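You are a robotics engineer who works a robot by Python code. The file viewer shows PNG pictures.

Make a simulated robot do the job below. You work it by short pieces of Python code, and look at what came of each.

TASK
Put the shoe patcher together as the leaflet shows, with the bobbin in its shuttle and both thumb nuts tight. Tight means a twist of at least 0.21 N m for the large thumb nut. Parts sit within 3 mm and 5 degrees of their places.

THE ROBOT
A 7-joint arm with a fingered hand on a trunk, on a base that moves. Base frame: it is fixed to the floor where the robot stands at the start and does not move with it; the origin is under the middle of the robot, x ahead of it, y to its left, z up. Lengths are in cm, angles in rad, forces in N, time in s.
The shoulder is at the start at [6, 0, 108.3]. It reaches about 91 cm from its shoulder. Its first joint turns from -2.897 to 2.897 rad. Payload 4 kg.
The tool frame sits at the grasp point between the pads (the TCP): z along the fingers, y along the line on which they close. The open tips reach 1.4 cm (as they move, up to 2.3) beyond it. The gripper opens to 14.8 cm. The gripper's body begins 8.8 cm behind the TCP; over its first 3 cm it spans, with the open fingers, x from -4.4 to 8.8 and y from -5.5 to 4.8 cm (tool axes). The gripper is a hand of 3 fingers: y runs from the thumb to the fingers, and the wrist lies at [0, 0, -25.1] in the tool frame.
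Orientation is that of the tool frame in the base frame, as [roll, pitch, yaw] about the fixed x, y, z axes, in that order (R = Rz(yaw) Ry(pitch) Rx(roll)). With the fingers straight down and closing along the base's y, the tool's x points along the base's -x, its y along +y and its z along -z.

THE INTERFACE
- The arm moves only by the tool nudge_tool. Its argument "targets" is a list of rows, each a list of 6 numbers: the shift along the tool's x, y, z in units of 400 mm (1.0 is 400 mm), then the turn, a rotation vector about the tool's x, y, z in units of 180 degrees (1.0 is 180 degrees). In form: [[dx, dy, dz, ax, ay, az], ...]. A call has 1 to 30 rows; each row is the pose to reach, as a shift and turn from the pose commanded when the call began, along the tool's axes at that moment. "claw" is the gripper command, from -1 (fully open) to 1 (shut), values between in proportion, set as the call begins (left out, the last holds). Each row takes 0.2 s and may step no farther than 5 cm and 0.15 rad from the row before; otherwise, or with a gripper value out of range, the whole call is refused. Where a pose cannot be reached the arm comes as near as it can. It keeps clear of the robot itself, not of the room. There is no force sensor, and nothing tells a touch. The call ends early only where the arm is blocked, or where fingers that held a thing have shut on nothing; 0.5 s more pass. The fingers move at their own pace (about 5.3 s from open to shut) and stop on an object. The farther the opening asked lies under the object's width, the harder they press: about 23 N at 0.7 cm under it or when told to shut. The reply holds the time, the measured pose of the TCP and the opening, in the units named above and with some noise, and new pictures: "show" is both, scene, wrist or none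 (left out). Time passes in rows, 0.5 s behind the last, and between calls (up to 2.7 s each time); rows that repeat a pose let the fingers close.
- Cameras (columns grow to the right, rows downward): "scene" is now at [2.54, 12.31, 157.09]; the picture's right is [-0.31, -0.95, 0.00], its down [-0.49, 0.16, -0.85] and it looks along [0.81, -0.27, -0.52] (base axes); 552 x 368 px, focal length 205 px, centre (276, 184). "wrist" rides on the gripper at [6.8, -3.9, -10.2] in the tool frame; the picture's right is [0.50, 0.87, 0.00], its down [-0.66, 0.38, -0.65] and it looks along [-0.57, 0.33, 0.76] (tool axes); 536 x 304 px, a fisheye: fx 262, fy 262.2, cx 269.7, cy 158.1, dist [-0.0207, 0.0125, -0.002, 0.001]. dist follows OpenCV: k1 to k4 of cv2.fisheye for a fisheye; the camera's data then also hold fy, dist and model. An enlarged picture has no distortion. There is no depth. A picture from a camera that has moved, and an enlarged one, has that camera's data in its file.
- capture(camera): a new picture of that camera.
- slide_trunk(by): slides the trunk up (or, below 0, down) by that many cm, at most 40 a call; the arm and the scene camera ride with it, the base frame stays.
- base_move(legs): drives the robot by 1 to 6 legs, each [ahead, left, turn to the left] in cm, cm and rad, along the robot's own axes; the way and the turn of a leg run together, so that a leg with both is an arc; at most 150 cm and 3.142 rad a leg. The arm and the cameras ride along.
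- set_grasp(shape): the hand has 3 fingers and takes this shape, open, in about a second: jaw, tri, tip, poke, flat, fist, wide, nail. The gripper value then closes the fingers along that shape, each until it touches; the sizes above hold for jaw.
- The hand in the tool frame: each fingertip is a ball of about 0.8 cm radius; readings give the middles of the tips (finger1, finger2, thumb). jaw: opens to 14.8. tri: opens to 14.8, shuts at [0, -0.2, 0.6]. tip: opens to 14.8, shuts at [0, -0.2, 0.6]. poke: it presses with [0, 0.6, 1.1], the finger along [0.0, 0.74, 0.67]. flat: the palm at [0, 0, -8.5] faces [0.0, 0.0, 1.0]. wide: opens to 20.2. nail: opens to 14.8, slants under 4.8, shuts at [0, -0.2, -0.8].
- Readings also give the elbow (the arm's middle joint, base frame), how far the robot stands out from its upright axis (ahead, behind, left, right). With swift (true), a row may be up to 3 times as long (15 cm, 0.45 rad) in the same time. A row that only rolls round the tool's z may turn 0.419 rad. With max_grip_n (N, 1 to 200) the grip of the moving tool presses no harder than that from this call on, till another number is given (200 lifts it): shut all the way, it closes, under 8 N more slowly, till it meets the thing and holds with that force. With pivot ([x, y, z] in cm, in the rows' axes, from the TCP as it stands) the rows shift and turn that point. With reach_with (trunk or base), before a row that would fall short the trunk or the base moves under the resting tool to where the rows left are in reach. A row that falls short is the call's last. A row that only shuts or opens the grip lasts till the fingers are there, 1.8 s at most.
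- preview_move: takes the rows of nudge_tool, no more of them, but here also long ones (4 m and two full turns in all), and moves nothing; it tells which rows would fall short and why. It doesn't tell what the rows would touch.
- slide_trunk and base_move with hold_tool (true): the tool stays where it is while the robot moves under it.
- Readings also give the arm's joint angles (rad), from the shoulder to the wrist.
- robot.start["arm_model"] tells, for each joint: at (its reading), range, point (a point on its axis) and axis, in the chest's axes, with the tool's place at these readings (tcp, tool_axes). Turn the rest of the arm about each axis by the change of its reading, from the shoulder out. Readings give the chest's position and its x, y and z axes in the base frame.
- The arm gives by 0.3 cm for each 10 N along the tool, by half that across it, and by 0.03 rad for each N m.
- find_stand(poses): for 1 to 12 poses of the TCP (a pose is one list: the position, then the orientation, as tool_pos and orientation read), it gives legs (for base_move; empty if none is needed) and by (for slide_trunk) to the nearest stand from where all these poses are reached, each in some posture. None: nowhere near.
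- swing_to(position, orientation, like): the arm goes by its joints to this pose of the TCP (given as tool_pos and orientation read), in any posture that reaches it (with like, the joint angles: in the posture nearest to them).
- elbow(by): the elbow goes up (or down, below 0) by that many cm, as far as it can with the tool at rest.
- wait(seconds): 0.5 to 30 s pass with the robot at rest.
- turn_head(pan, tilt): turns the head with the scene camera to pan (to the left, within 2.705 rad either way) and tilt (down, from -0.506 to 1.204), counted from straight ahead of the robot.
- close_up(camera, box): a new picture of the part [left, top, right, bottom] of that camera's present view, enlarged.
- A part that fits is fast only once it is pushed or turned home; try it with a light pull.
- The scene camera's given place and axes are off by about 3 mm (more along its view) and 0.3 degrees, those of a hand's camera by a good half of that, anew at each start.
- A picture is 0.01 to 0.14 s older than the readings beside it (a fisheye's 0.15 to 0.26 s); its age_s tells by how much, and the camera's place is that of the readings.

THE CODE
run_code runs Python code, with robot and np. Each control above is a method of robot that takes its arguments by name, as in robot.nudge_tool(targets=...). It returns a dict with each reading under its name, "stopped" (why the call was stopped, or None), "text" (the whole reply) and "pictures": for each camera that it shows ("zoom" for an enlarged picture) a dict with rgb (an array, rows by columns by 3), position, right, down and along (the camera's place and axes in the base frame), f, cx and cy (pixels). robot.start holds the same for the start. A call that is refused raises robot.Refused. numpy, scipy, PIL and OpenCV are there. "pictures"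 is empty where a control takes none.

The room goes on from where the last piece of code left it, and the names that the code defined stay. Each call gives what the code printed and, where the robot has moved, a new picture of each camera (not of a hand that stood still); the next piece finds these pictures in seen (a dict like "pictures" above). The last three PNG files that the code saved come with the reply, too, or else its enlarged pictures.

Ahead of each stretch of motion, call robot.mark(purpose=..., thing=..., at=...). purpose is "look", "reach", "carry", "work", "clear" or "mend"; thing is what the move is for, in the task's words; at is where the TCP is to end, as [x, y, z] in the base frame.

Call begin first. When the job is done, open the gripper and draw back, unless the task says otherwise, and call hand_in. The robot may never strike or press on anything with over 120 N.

Request:
begin()

```text
The code runs in /workdir/runs/start0.
clock: 0.0
tool_pos: [29.44, -13.39, 112.52]
orientation: [-3.141, -0.001, -3.141]
width: 14.79
shape: jaw
fingertips: [[7.1, 4.09, 0.56], [-7.17, 4.16, 0.66], [-0.03, -8.21, 0.55]]
joint angles: [0.29, -0.269, -0.183, 2.077, -0.049, 1.33, -2.025]
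elbow: [0.64, 1.0, 142.0]
trunk travel left (down, up): [-51.8, 7.2]
robot x, y, heading: [-0.13, -0.02, -0.0]
stands out: [37.8, 28.5, 31.5, 26.1]
chest position: [-0.06, 0.05, 108.29]
chest axes: [[1.0, 0.0, 0.0], [0.0, 1.0, 0.0], [0.0, 0.0, 1.0]]
head pan, tilt: [-0.316, 0.546]
at 0 s; pictures: scene, wrist
```

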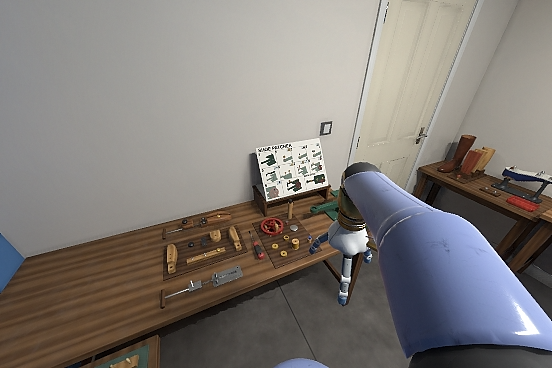

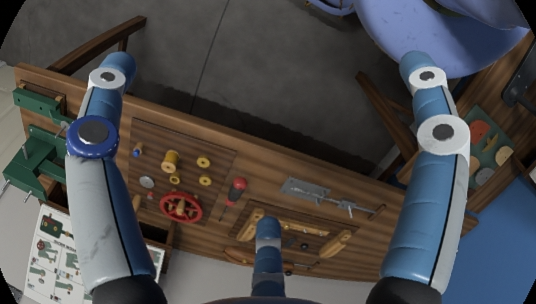

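```python
from PIL import Image
def save(p,name,scale=1):
    im=Image.fromarray(p['rgb']); 
    if scale!=1: im=im.resize((int(im.width*scale),int(im.height*scale)),Image.LANCZOS)
    im.save(name)
def zoom(cam,box,name=None,scale=1):
    r=robot.close_up(camera=cam,box=box); p=r['pictures']['zoom']
    if name: save(p,name,scale)
    return p
p=zoom('scene',[245,132,337,206],'a.png',2); print(p['rgb'].shape,{k:v for k,v in p.items() if k!='rgb'})
p=zoom('scene',[240,195,345,275],'b.png',2)
print(robot.start.keys()); print(robot.start['arm_model'])
```

```text
(368, 552, 3) {'position': array([  2.54,  12.31, 157.09]), 'right': array([-0.3109, -0.9504,  0.    ]), 'down': array([-0.4936,  0.1614, -0.8546]), 'along': array([ 0.8122, -0.2657, -0.5193]), 'f': 1018.3, 'cx': 201.4, 'cy': 258.6, 'age_s': 0.04}
dict_keys(['stopped', 'text', 'clock', 'tool_pos', 'orientation', 'width', 'shape', 'fingertips', 'joint angles', 'elbow', 'trunk travel left (down, up)', 'robot x, y, heading', 'stands out', 'chest position', 'chest axes', 'head pan, tilt', 'pictures', 'arm_model'])
{'at': [0.2892, -0.26843, -0.18309, 2.07677, -0.04974, 1.32924, -2.02476], 'range': [[-2.86234, 2.86234], [-1.46608, 2.05949], [-2.56563, 2.56563], [0.03491, 2.56563], [-2.86234, 2.86234], [-2.00713, 2.00713], [-3.00197, 3.00197]], 'point': [[6.0, 0.0, -16.17], [6.0, 0.0, 0.02], [3.44, 0.76, 9.76], [0.58, 0.92, 33.43], [10.31, -4.04, 34.49], [29.5, -13.4, 29.23], [29.5, -13.4, 22.23]], 'axis': [[0.0, 0.0, -1.0], [0.2852, 0.9585, 0.0], [-0.2542, 0.0756, 0.9642], [0.4486, 0.8924, 0.0483], [0.8726, -0.4257, -0.2393], [0.4385, 0.8987, 0.0001], [0.0, 0.0001, -1.0]], 'slides': [False, False, False, False, False, False, False], 'tcp': [29.5, -13.4, 4.16], 'tool_axes': [[-1.0, 0.0, 0.0], [0.0, 1.0, 0.0001], [0.0, 0.0001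, -1.0]]}
at 0 s; pictures: a.png, b.png
```

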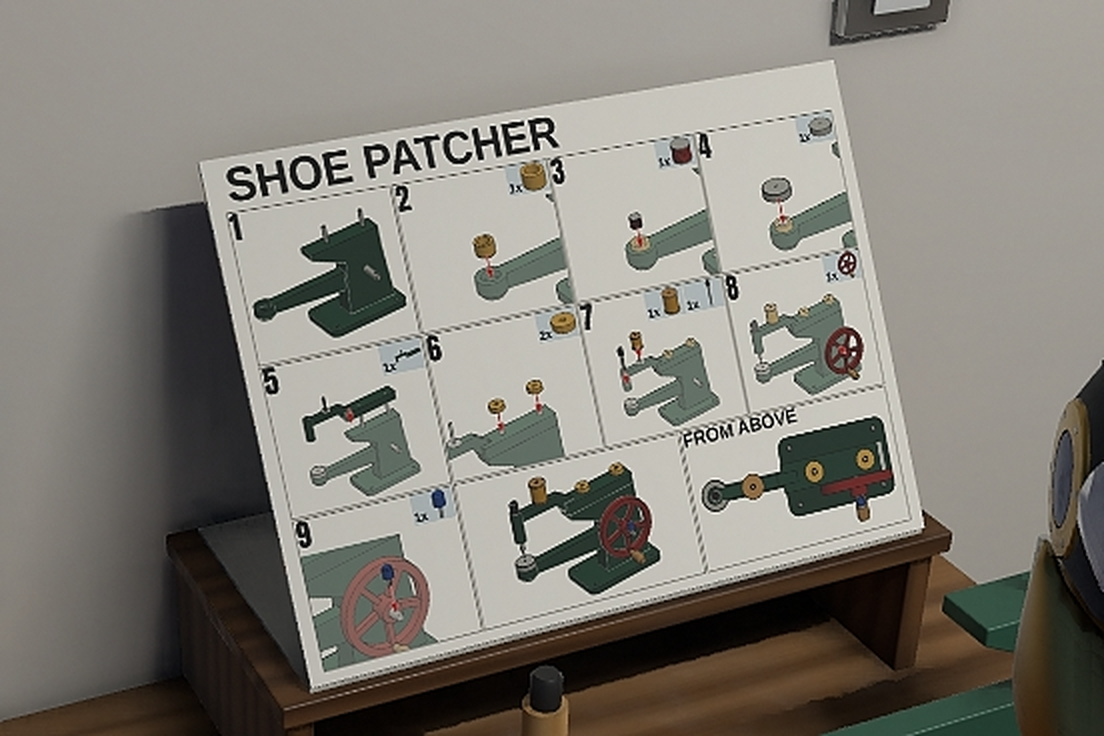

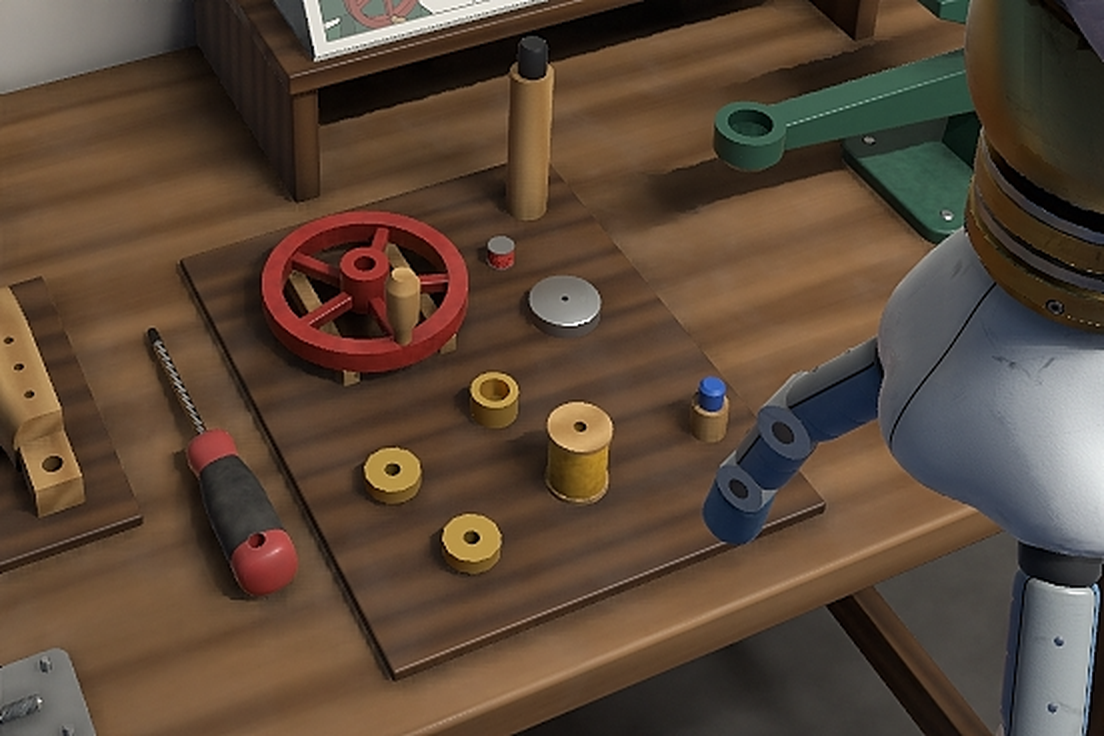

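```python
p=zoom('scene',[258,145,304,176],'a.png',2.5); print(p['f'])
p=zoom('wrist',[0,70,110,220],'b.png',2.5); print(p['f'],p['rgb'].shape)
p=zoom('wrist',[120,120,250,230],'c.png',2.5); print(p['f'],p['rgb'].shape,{k:v for k,v in p.items() if k!='rgb'})
```

```text
2430.8
475.9 (536, 536, 3)
904.2 (536, 536, 3) {'position': array([ 22.63, -17.27, 122.77]), 'right': array([-4.992e-01,  8.665e-01,  6.000e-04]), 'down': array([0.6556, 0.3773, 0.6542]), 'along': array([ 0.5666,  0.327 , -0.7564]), 'f': 904.2, 'cx': 604.3, 'cy': 198.1, 'age_s': 0.227}
at 0 s; pictures: a.png, b.png, c.png
```

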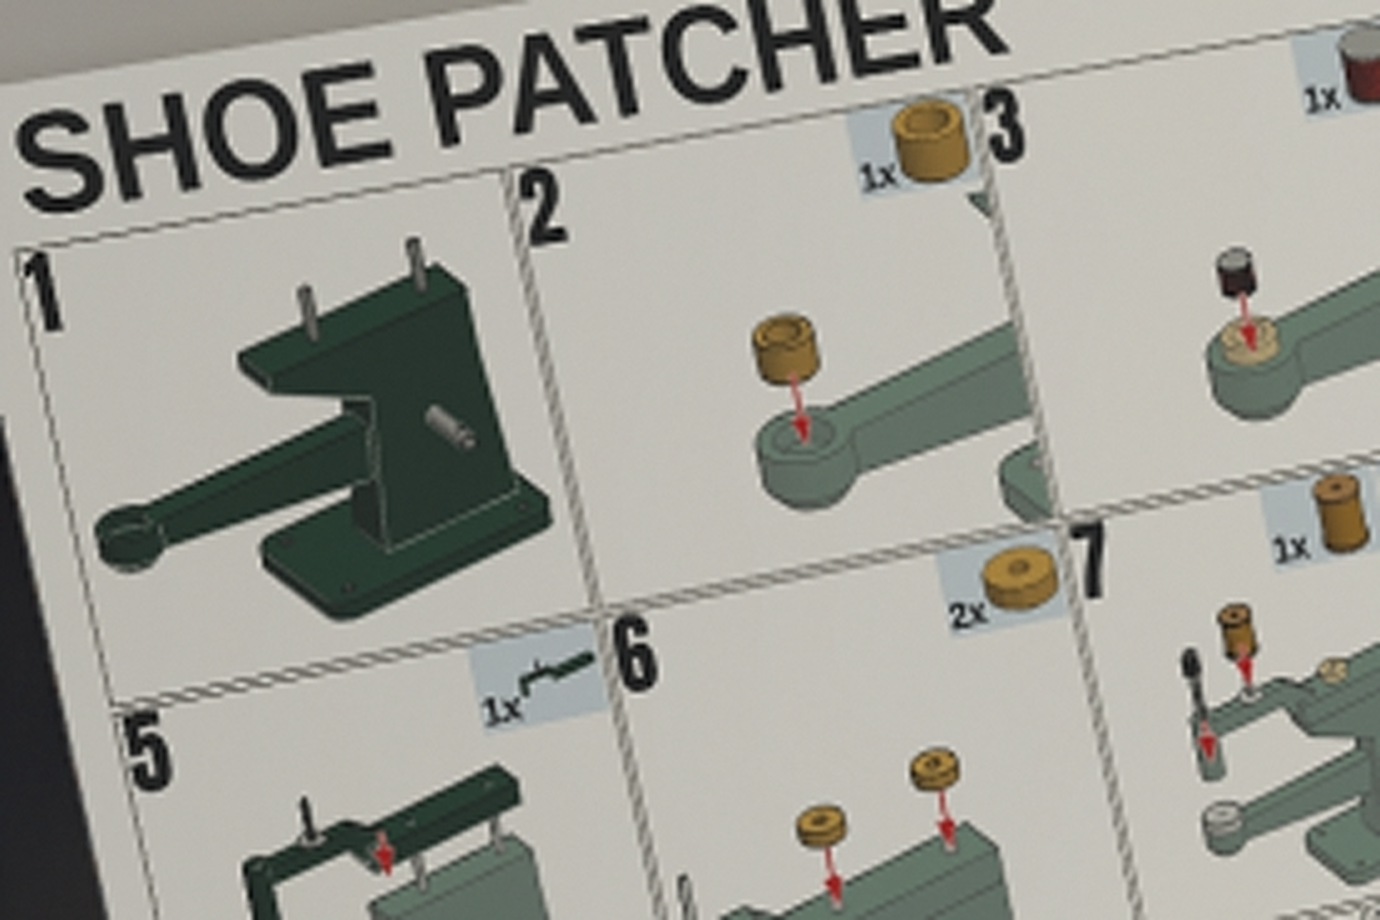

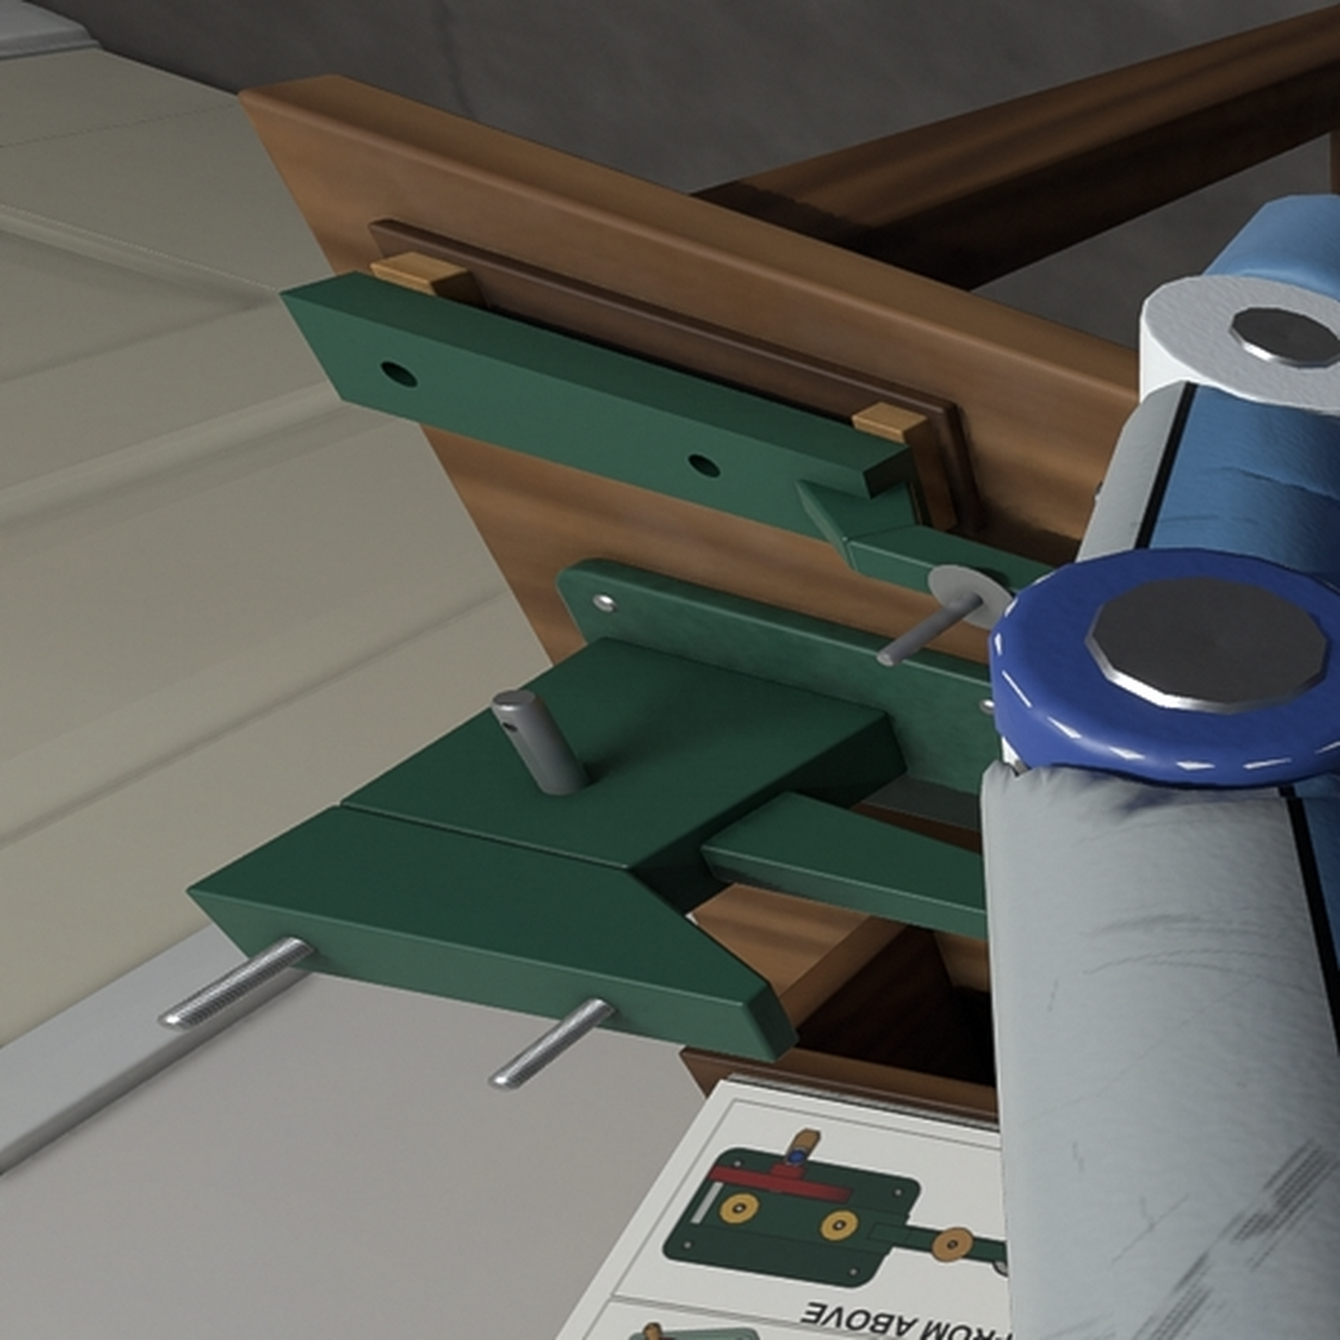

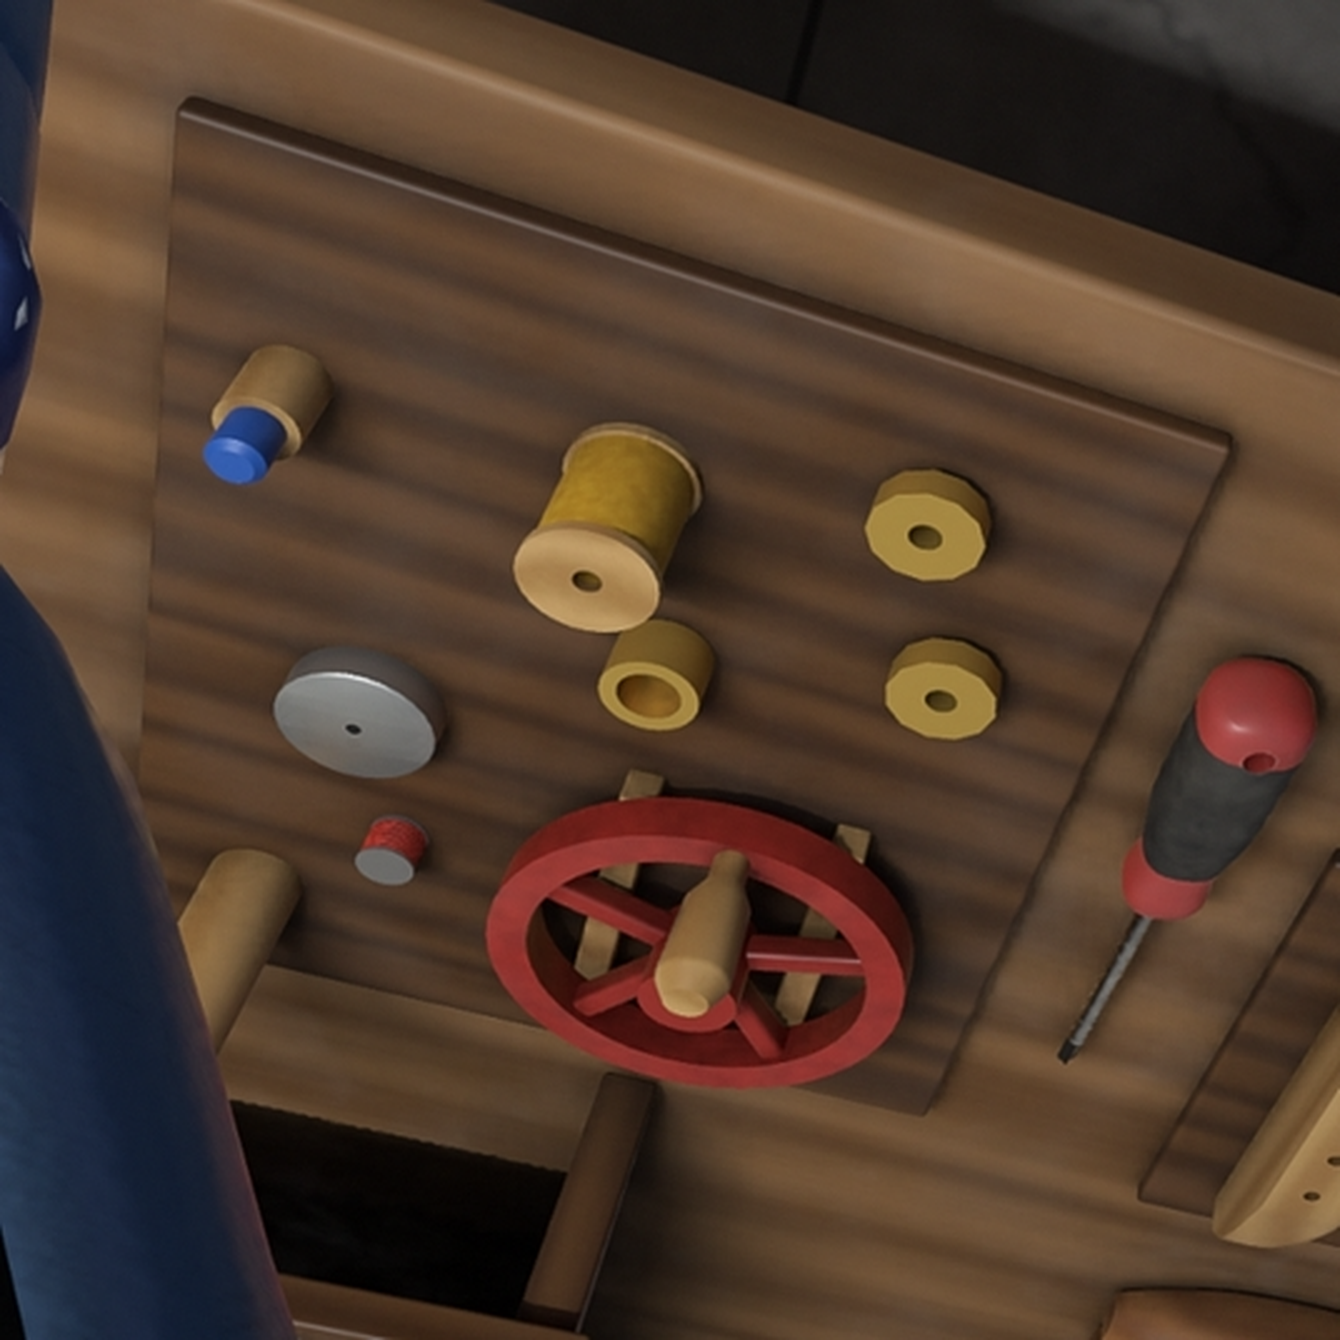

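```python
p=zoom('scene',[284,138,330,169],'a.png',2.5)
p=zoom('scene',[260,168,306,199],'b.png',2.5)
p=zoom('scene',[286,160,332,191],'c.png',2.5)
```

```text
at 0 s; pictures: a.png, b.png, c.png
```

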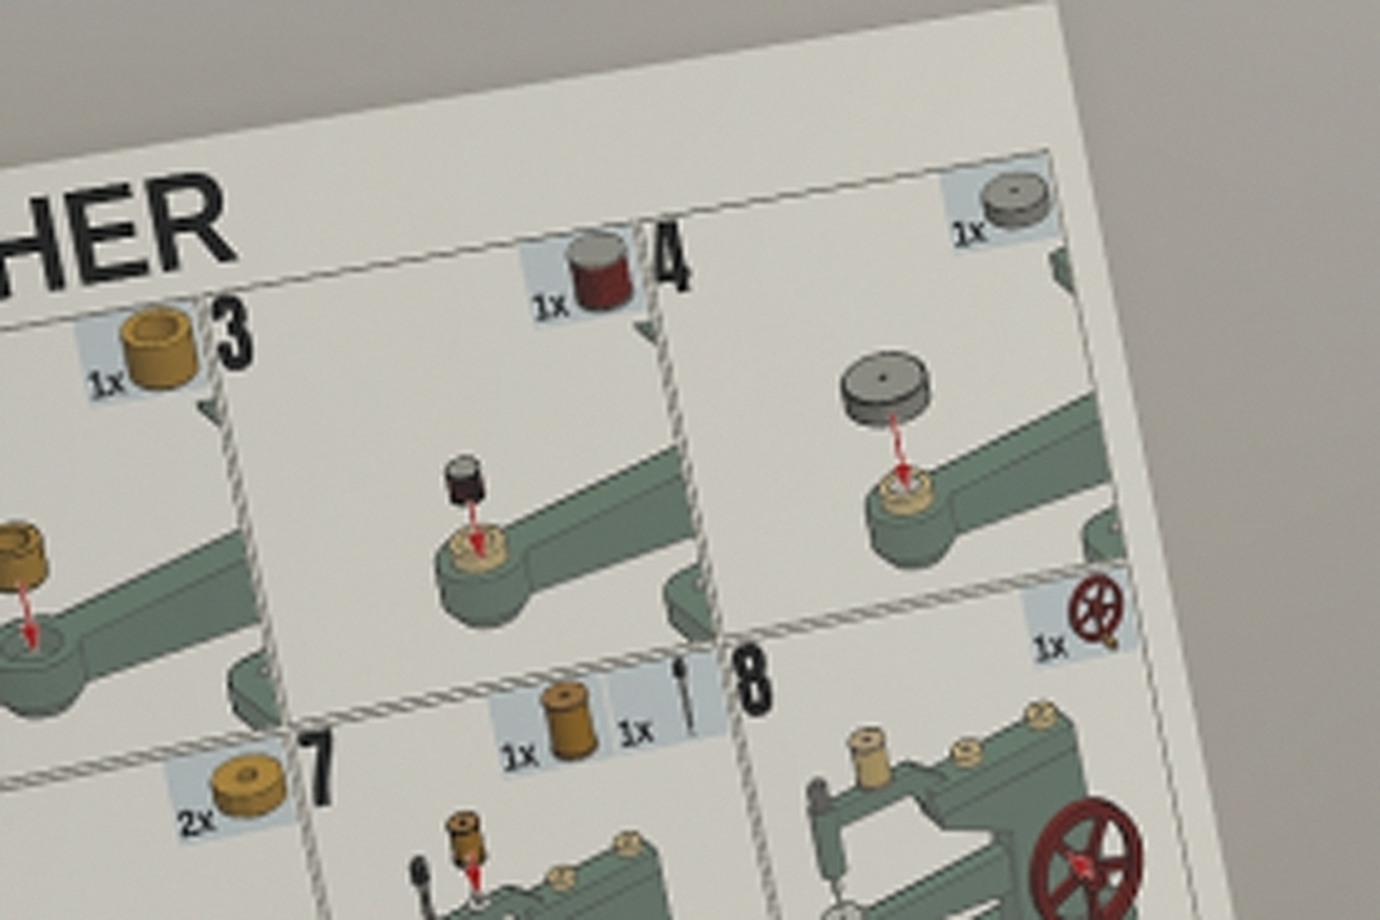

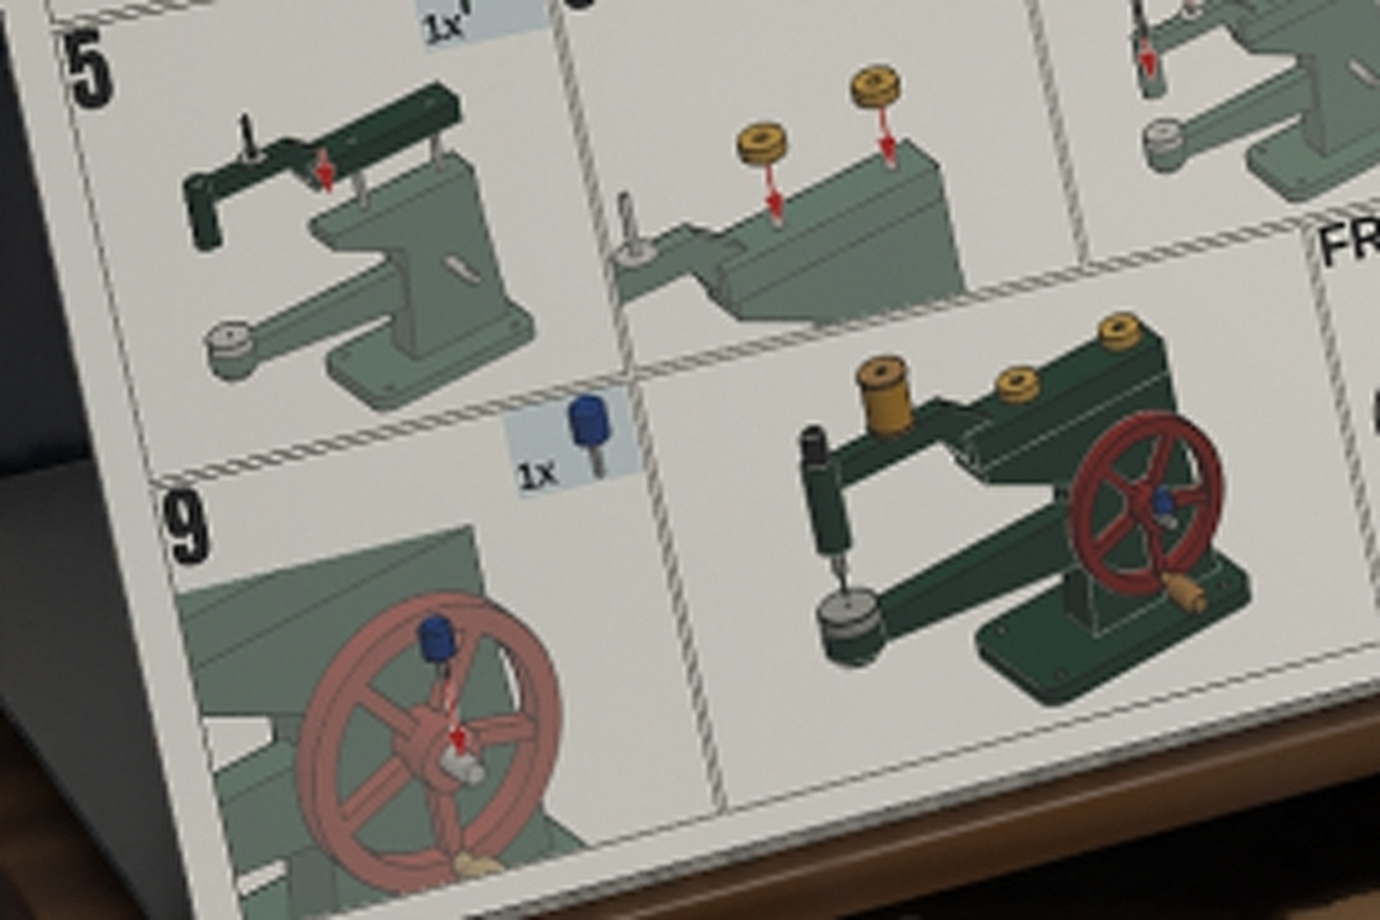

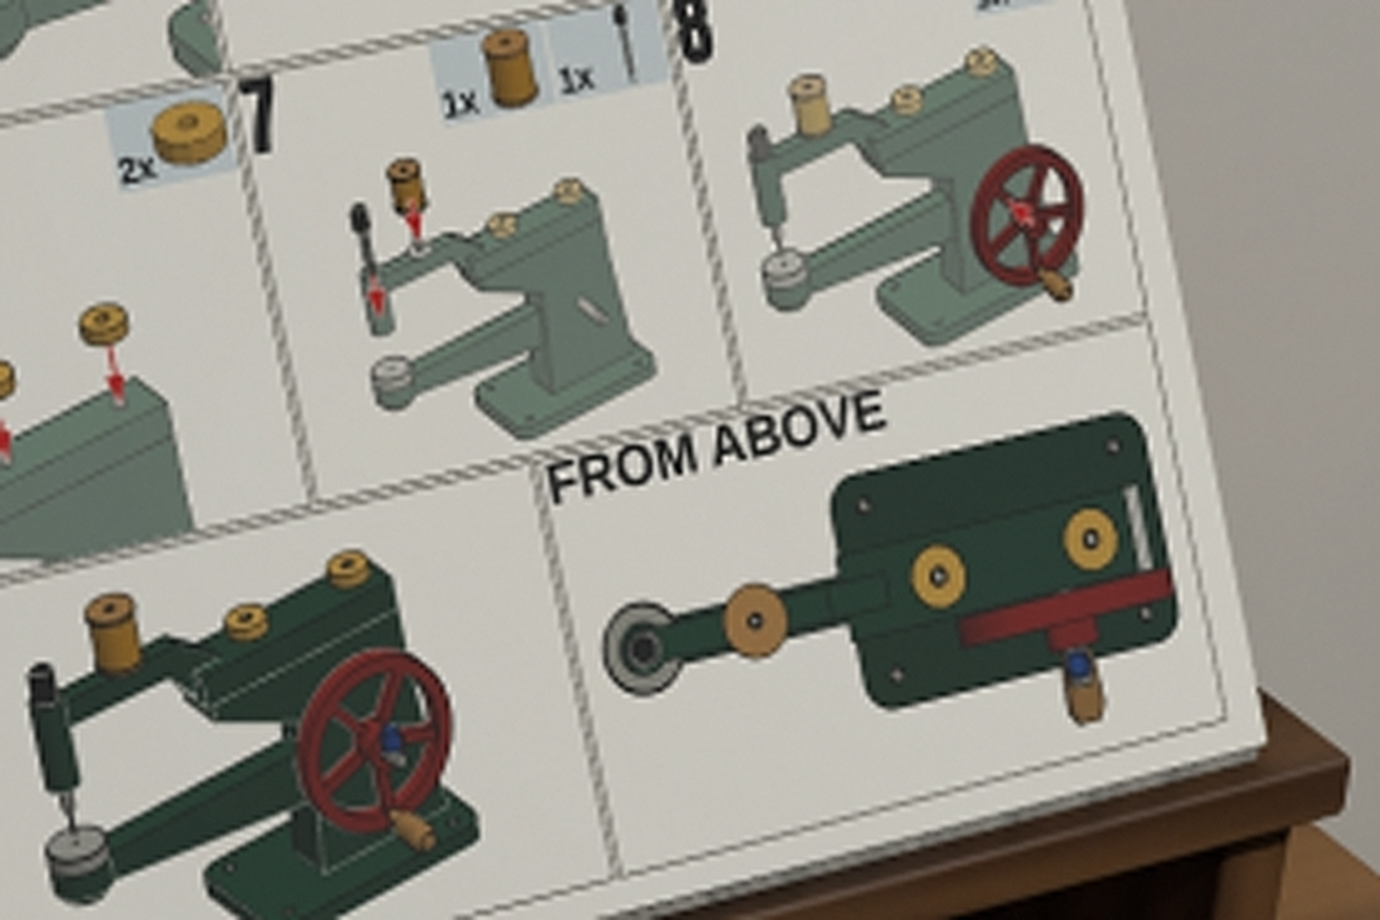

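```python
from PIL import ImageDraw
from scipy.spatial.transform import Rotation as Rot
import cv2
np.set_printoptions(precision=3,suppress=True,linewidth=160)
def ray(p,u,v,s=1):
    u=u/s;v=v/s
    d=np.array(p['along'])+np.array(p['right'])*(u-p['cx'])/p['f']+np.array(p['down'])*(v-p['cy'])/p['f']
    return np.array(p['position'],float),d/np.linalg.norm(d)
def proj(p,X,s=1):
    X=np.asarray(X,float)-np.array(p['position'])
    z=X@np.array(p['along'])
    return np.stack([(X@np.array(p['right']))/z*p['f']+p['cx'],(X@np.array(p['down']))/z*p['f']+p['cy']],-1)*s
def tri(*rays):
    A=np.zeros((3,3));b=np.zeros(3)
    for o,d in rays:
        M=np.eye(3)-np.outer(d,d);A+=M;b+=M@o
    X=np.linalg.solve(A,b)
    return X,[round(float(np.linalg.norm(np.cross(X-o,d))),3) for o,d in rays]
def onz(r,z):
    o,d=r; return o+d*(z-o[2])/d[2]
S0=zoom('scene',[240,195,345,275]); W0=zoom('wrist',[120,120,250,230]); W1=zoom('wrist',[0,70,110,220])
pairs={'nutA':((471,538),(925,537)),'nutB':((392,470),(940,700)),'spool':((580,427),(587,580)),'shuttle':((494,388),(648,694)),'cap':((565,298),(353,729)),'bobbin':((501,245),(385,865)),'pin':((712,385),(233,462)),'boardFL':((395,673),(1229,447)),'boardFR':((824,506),(181,112)),'boardBL':((180,262),(925,1112)),'handle':((403,274),(686,998))}
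for k,(a,b) in pairs.items():
    print(k,*tri(ray(S0,*a,2),ray(W0,*b,2.5)))
```

```text
nutA [ 62.506 -11.054  80.647] [0.14, 0.14]
nutB [67.912 -8.64  80.621] [0.125, 0.125]
spool [ 65.106 -17.922  83.526] [0.108, 0.108]
shuttle [ 71.103 -15.5    81.128] [0.041, 0.041]
cap [ 76.619 -21.961  80.908] [0.06, 0.06]
bobbin [ 81.896 -20.002  80.988] [0.038, 0.038]
pin [ 66.076 -25.956  82.986] [0.088, 0.088]
boardFL [57.291 -5.332 79.166] [0.107, 0.107]
boardFR [ 59.43  -29.365  79.864] [0.196, 0.196]
boardBL [88.382 -1.787 79.239] [0.078, 0.078]
handle [ 75.356 -11.676  86.733] [0.015, 0.015]
at 0 s; pictures: 010_zoom.png, 011_zoom.png, 012_zoom.png
```

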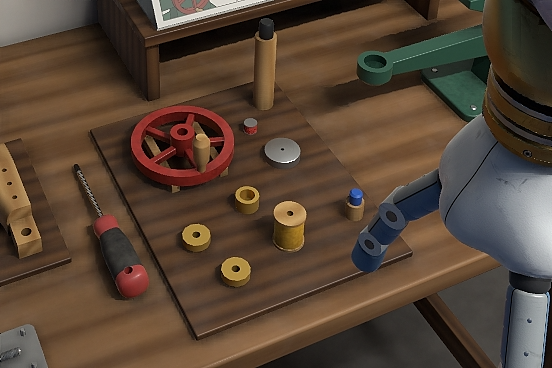

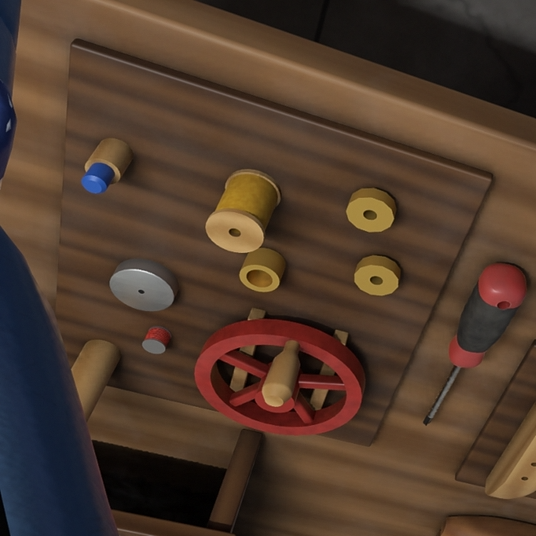

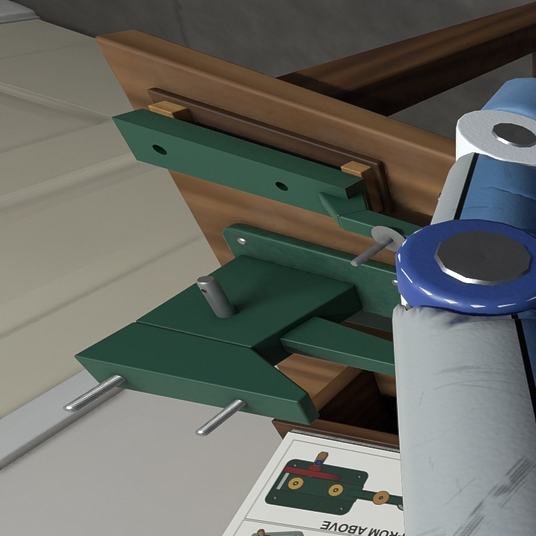

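```python
for k,(uv,z) in {'tableFR':((243,95),78.6),'tableF':((1135,400),78.6),'tableR':((553,665),78.6),'screwFR':((604,602),80),'screwFL':((988,706),80),'colFR':((604,637),80),'colFL':((886,711),80),'colBL':((906,766),80),'trayFR':((370,226),79.3),'trayFL':((948,405),79.3)}.items():
    print(k,onz(ray(W1,*uv,2.5),z))
for k,(uv,z) in {'screwFL':((948,216),80),'screwBL':((868,141),80),'needlefoot':((528,207),79.3),'riserleg':((307,200),78.6),'riserleg2':((862,40),78.6),'edge':((560,700),78.6),'edge2':((980,512),78.6)}.items():
    print(k,onz(ray(S0,*uv,2),z))
print(tri(ray(S0,948,216,2),ray(W1,988,706,2.5)))
p=zoom('scene',[230,180,400,330],'a.png',2)
p=zoom('wrist',[0,0,300,200],'b.png',2)
p=zoom('wrist',[260,0,536,300],'c.png',2)
```

```text
tableFR [ 61.414 -67.817  78.6  ]
tableF [ 58.745 -42.557  78.6  ]
tableR [ 86.062 -65.258  78.6  ]
screwFR [ 78.775 -61.006  80.   ]
screwFL [ 77.253 -47.436  80.   ]
colFR [ 81.047 -61.444  80.   ]
colFL [ 79.88  -51.436  80.   ]
colBL [ 83.358 -50.999  80.   ]
trayFR [ 64.156 -64.912  79.3  ]
trayFL [ 61.925 -48.282  79.3  ]
screwFL [ 76.78  -47.541  80.   ]
screwBL [ 84.82 -46.62  80.  ]
needlefoot [ 86.377 -23.541  79.3  ]
riserleg [ 92.125 -10.769  78.6  ]
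riserleg2 [ 96.588 -53.16   78.6  ]
edge [ 53.745 -12.379  78.6  ]
edge2 [ 57.247 -37.46   78.6  ]
(array([ 75.332, -46.375,  81.503]), [0.001, 0.001])
at 0 s; pictures: a.png, b.png, c.png
```

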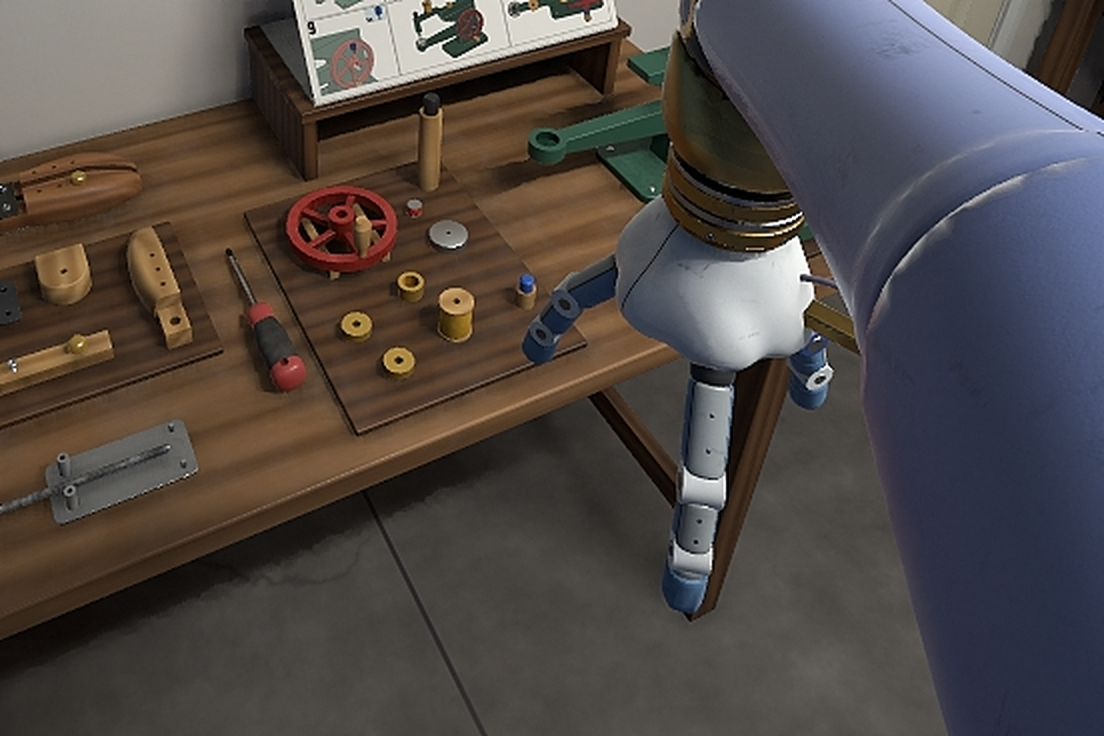

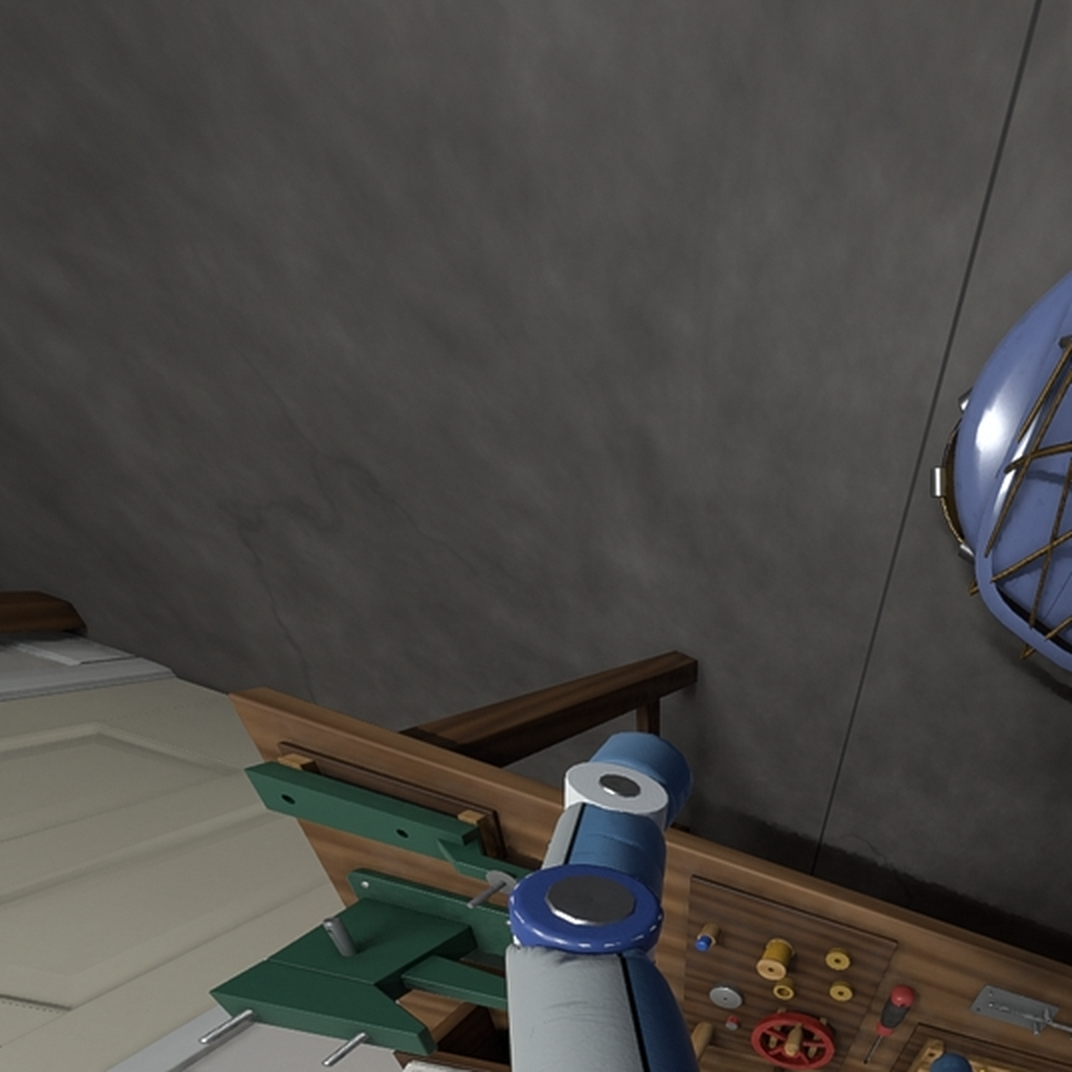

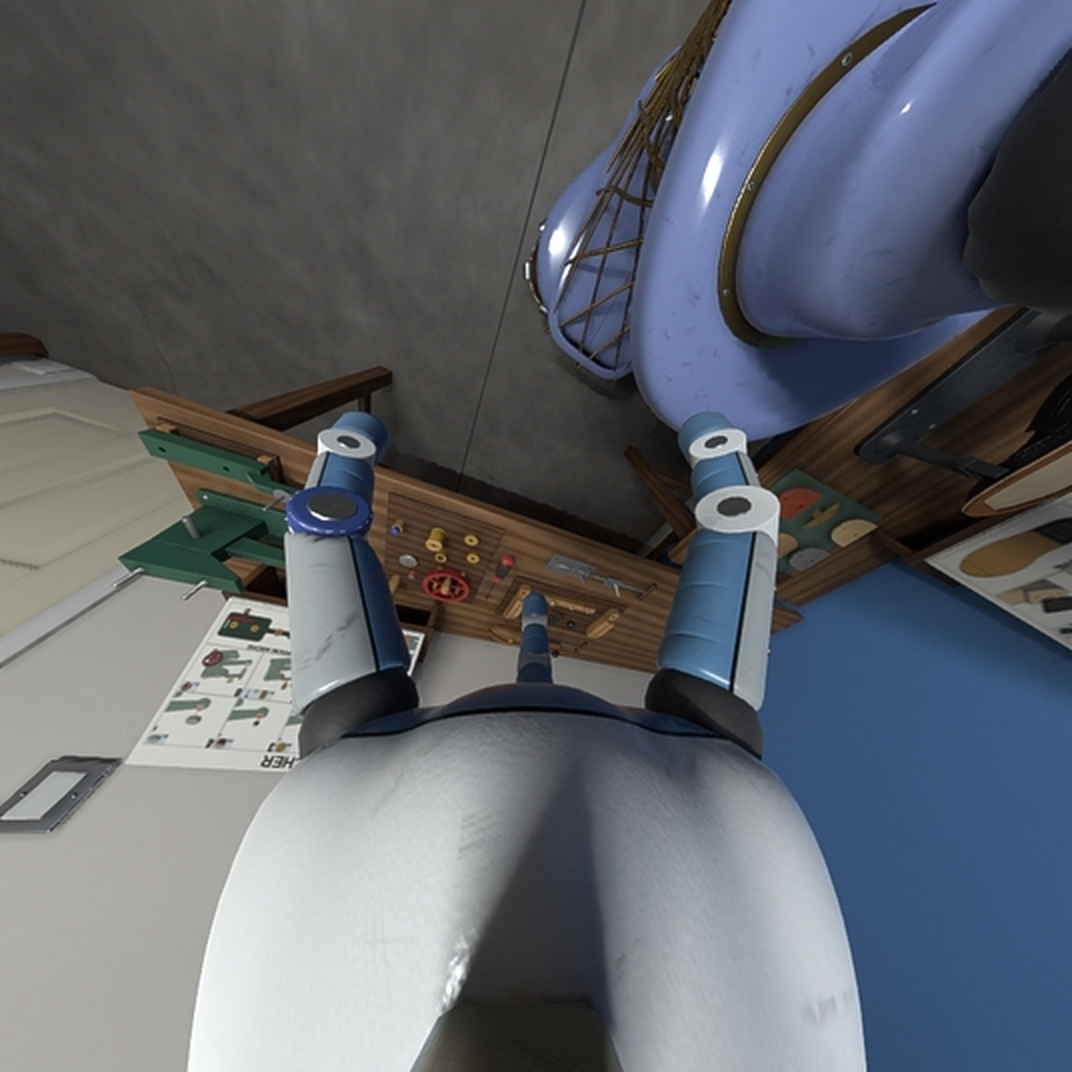

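```python
p=zoom('scene',[230,180,400,330]); print('leg foot',onz(ray(p,700,615,2),0))
dn=[np.pi,0,np.pi]
poses=[[62.5,-11,81]+dn,[86.4,-23.5,90]+dn,[86.4,-23.5,101]+dn,[80,-11,83]+dn,[82,-20,81]+dn,[81,-59,108]+dn,[66,-55,85]+dn]
print(robot.find_stand(poses=poses)['text'])
rs=[robot.capture(camera='wrist') for i in range(6)]
print(rs[0].keys()); print(rs[0]['text'])
for r in rs: print({k:v for k,v in r['pictures']['wrist'].items() if k!='rgb'})
```

```text
leg foot [ 66.053 -62.902   0.   ]
legs: [[37.5, -37.5, 0.0]]
by: 0.0
dict_keys(['stopped', 'text', 'taken', 'pictures'])
taken
{'position': array([ 22.63, -17.27, 122.77]), 'right': array([-0.499,  0.867,  0.001]), 'down': array([0.656, 0.377, 0.654]), 'along': array([ 0.567,  0.327, -0.756]), 'f': 262.0, 'cx': 269.7, 'cy': 158.1, 'fy': 262.2, 'dist': array([-0.021,  0.013, -0.002,  0.001]), 'model': 'fisheye', 'age_s': 0.227}
{'position': array([ 22.63, -17.27, 122.77]), 'right': array([-0.499,  0.867,  0.001]), 'down': array([0.656, 0.377, 0.654]), 'along': array([ 0.567,  0.327, -0.756]), 'f': 262.0, 'cx': 269.7, 'cy': 158.1, 'fy': 262.2, 'dist': array([-0.021,  0.013, -0.002,  0.001]), 'model': 'fisheye', 'age_s': 0.227}
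{'position': array([ 22.63, -17.27, 122.77]), 'right': array([-0.499,  0.867,  0.001]), 'down': array([0.656, 0.377, 0.654]), 'along': array([ 0.567,  0.327, -0.756]), 'f': 262.0, 'cx': 269.7, 'cy': 158.1, 'fy': 262.2, 'dist': array([-0.021,  0.013, -0.002,  0.001]), 'model': 'fisheye', 'age_s': 0.227}
{'position': array([ 22.63, -17.27, 122.77]), 'right': array([-0.499,  0.867,  0.001]), 'down': array([0.656, 0.377, 0.654]), 'along': array([ 0.567,  0.327, -0.756]), 'f': 262.0, 'cx': 269.7, 'cy': 158.1, 'fy': 262.2, 'dist': array([-0.021,  0.013, -0.002,  0.001]), 'model': 'fisheye', 'age_s': 0.227}
{'position': array([ 22.63, -17.27, 122.77]), 'right': array([-0.499,  0.867,  0.001]), 'down': array([0.656, 0.377, 0.654]), 'along': array([ 0.567,  0.327, -0.756]), 'f': 262.0, 'cx': 269.7, 'cy': 158.1, 'fy': 262.2, 'dist': array([-0.021,  0.013, -0.002,  0.001]), 'model': 'fisheye', 'age_s': 0.227}
{'position': array([ 22.63, -17.27, 122.77]), 'right': array([-0.499,  0.867,  0.001]), 'down': array([0.656, 0.377, 0.654]), 'along': array([ 0.567,  0.327, -0.756]), 'f': 262.0, 'cx': 269.7, 'cy': 158.1, 'fy': 262.2, 'dist': array([-0.021,  0.013, -0.002,  0.001]), 'model': 'fisheye', 'age_s': 0.227}
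at 0 s; pictures: scene, wrist, 016_zoom.png
```

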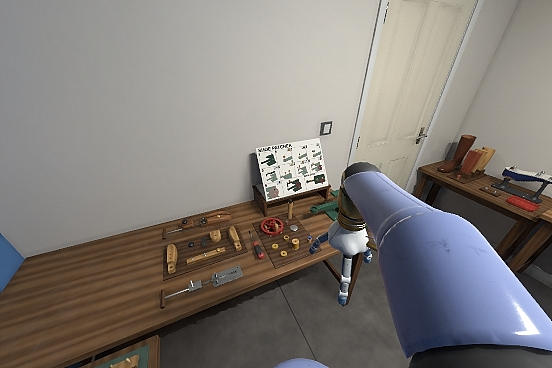

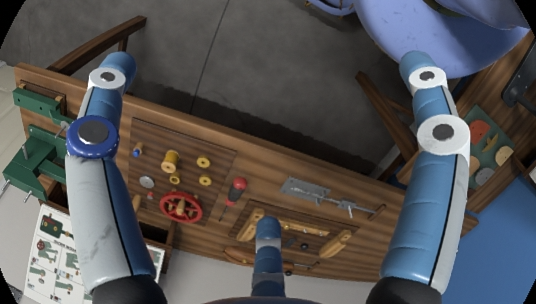

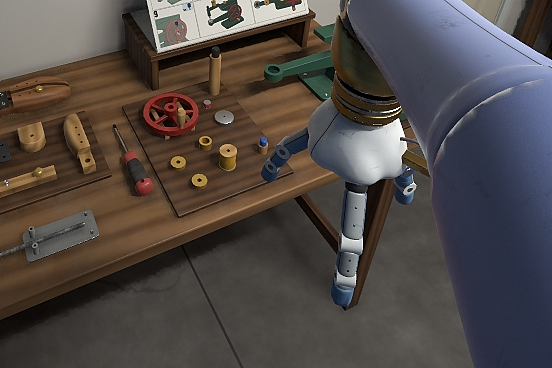

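```python
import pickle
# keep start pictures for later measuring
ST={'s':[zoom('scene',b) for b in ([245,205,337,266],[280,185,372,246])],'w':[zoom('wrist',b) for b in ([120,120,210,210],[0,70,90,160],[0,120,90,210])]}
th=0.115; tgt=np.array([28.1,-36.0])
M=np.array([[np.sin(th),-(1-np.cos(th))],[1-np.cos(th),np.sin(th)]])/th
a,l=np.linalg.solve(M,tgt)
robot.mark(purpose='reach',thing='shuttle',at=[58.8,-46,112.5])
r=robot.base_move(legs=[[float(a),float(l),th]]); print(r['text'])
r=robot.turn_head(pan=-0.3,tilt=0.95); print(r['text']); last=r
```

```text
clock: 2.9
tool_pos: [58.93, -46.26, 112.46]
orientation: [3.141, 0.0, -3.027]
width: 14.79
shape: jaw
fingertips: [[7.1, 4.09, 0.56], [-7.17, 4.16, 0.66], [-0.03, -8.21, 0.55]]
joint angles: [0.29, -0.269, -0.183, 2.077, -0.049, 1.33, -2.025]
elbow: [28.31, -35.44, 141.64]
trunk travel left (down, up): [-51.8, 7.2]
robot x, y, heading: [28.18, -36.53, 0.118]
stands out: [37.8, 34.3, 31.6, 32.3]
chest position: [28.05, -36.46, 108.31]
chest axes: [[0.9934, 0.1147, 0.0001], [-0.1147, 0.9934, 0.0001], [0.0, -0.0001, 1.0]]
head pan, tilt: [-0.316, 0.546]
clock: 4.2
tool_pos: [58.91, -46.21, 112.46]
orientation: [3.141, 0.0, -3.027]
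width: 14.79
shape: jaw
fingertips: [[7.1, 4.09, 0.56], [-7.17, 4.16, 0.66], [-0.03, -8.21, 0.55]]
joint angles: [0.29, -0.269, -0.183, 2.077, -0.049, 1.33, -2.025]
elbow: [28.27, -35.61, 141.68]
trunk travel left (down, up): [-51.8, 7.2]
robot x, y, heading: [28.15, -36.49, 0.118]
stands out: [37.8, 34.3, 31.9, 32.3]
chest position: [28.02, -36.41, 108.31]
chest axes: [[0.9934, 0.1146, 0.0], [-0.1146, 0.9934, 0.0], [0.0, 0.0, 1.0]]
head pan, tilt: [-0.3, 0.949]
at 4 s; pictures: scene, wrist, 027_zoom.png, 028_zoom.png, 029_zoom.png
```

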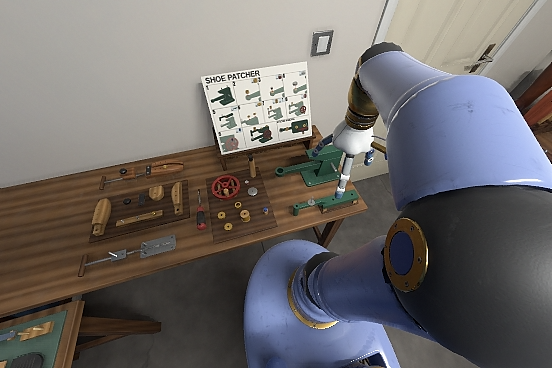

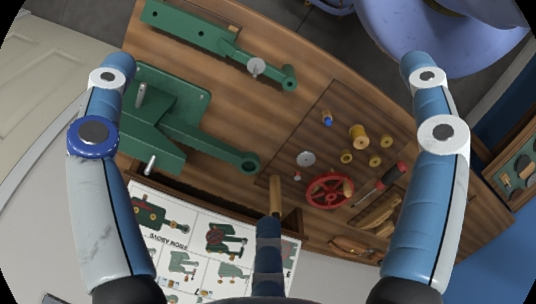

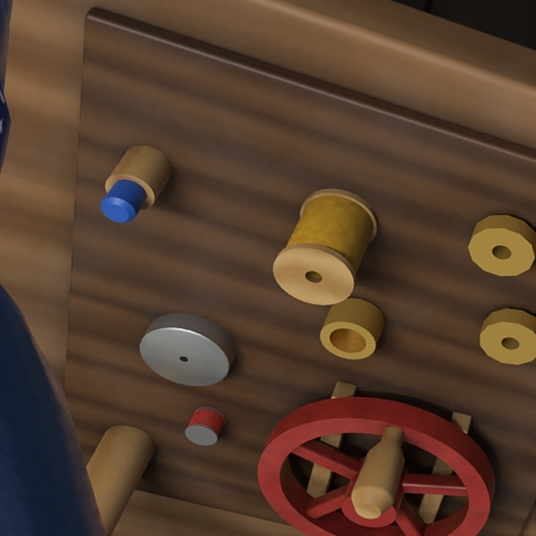

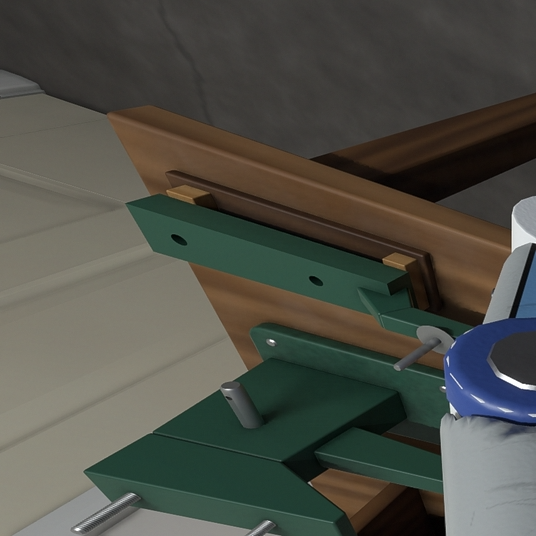

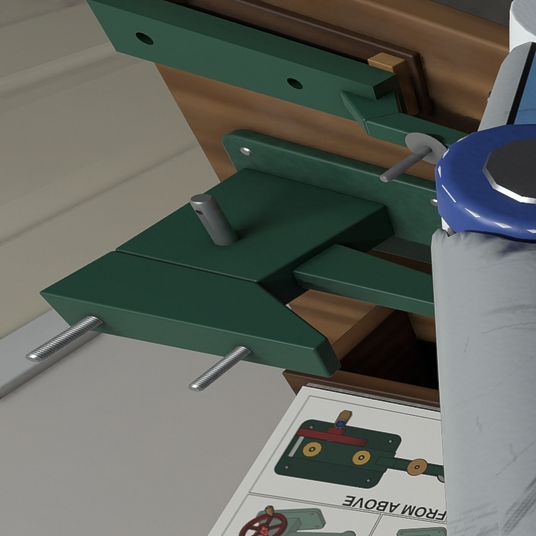

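```python
S1=zoom('scene',[195,165,300,235],'a.png',2.5)
S2=zoom('scene',[268,148,373,218],'b.png',2.5)
S3=zoom('scene',[198,62,333,152],'c.png',2.5)
print(S1['position'])
```

```text
[ 27.52 -23.36 153.76]
at 4 s; pictures: a.png, b.png, c.png
```

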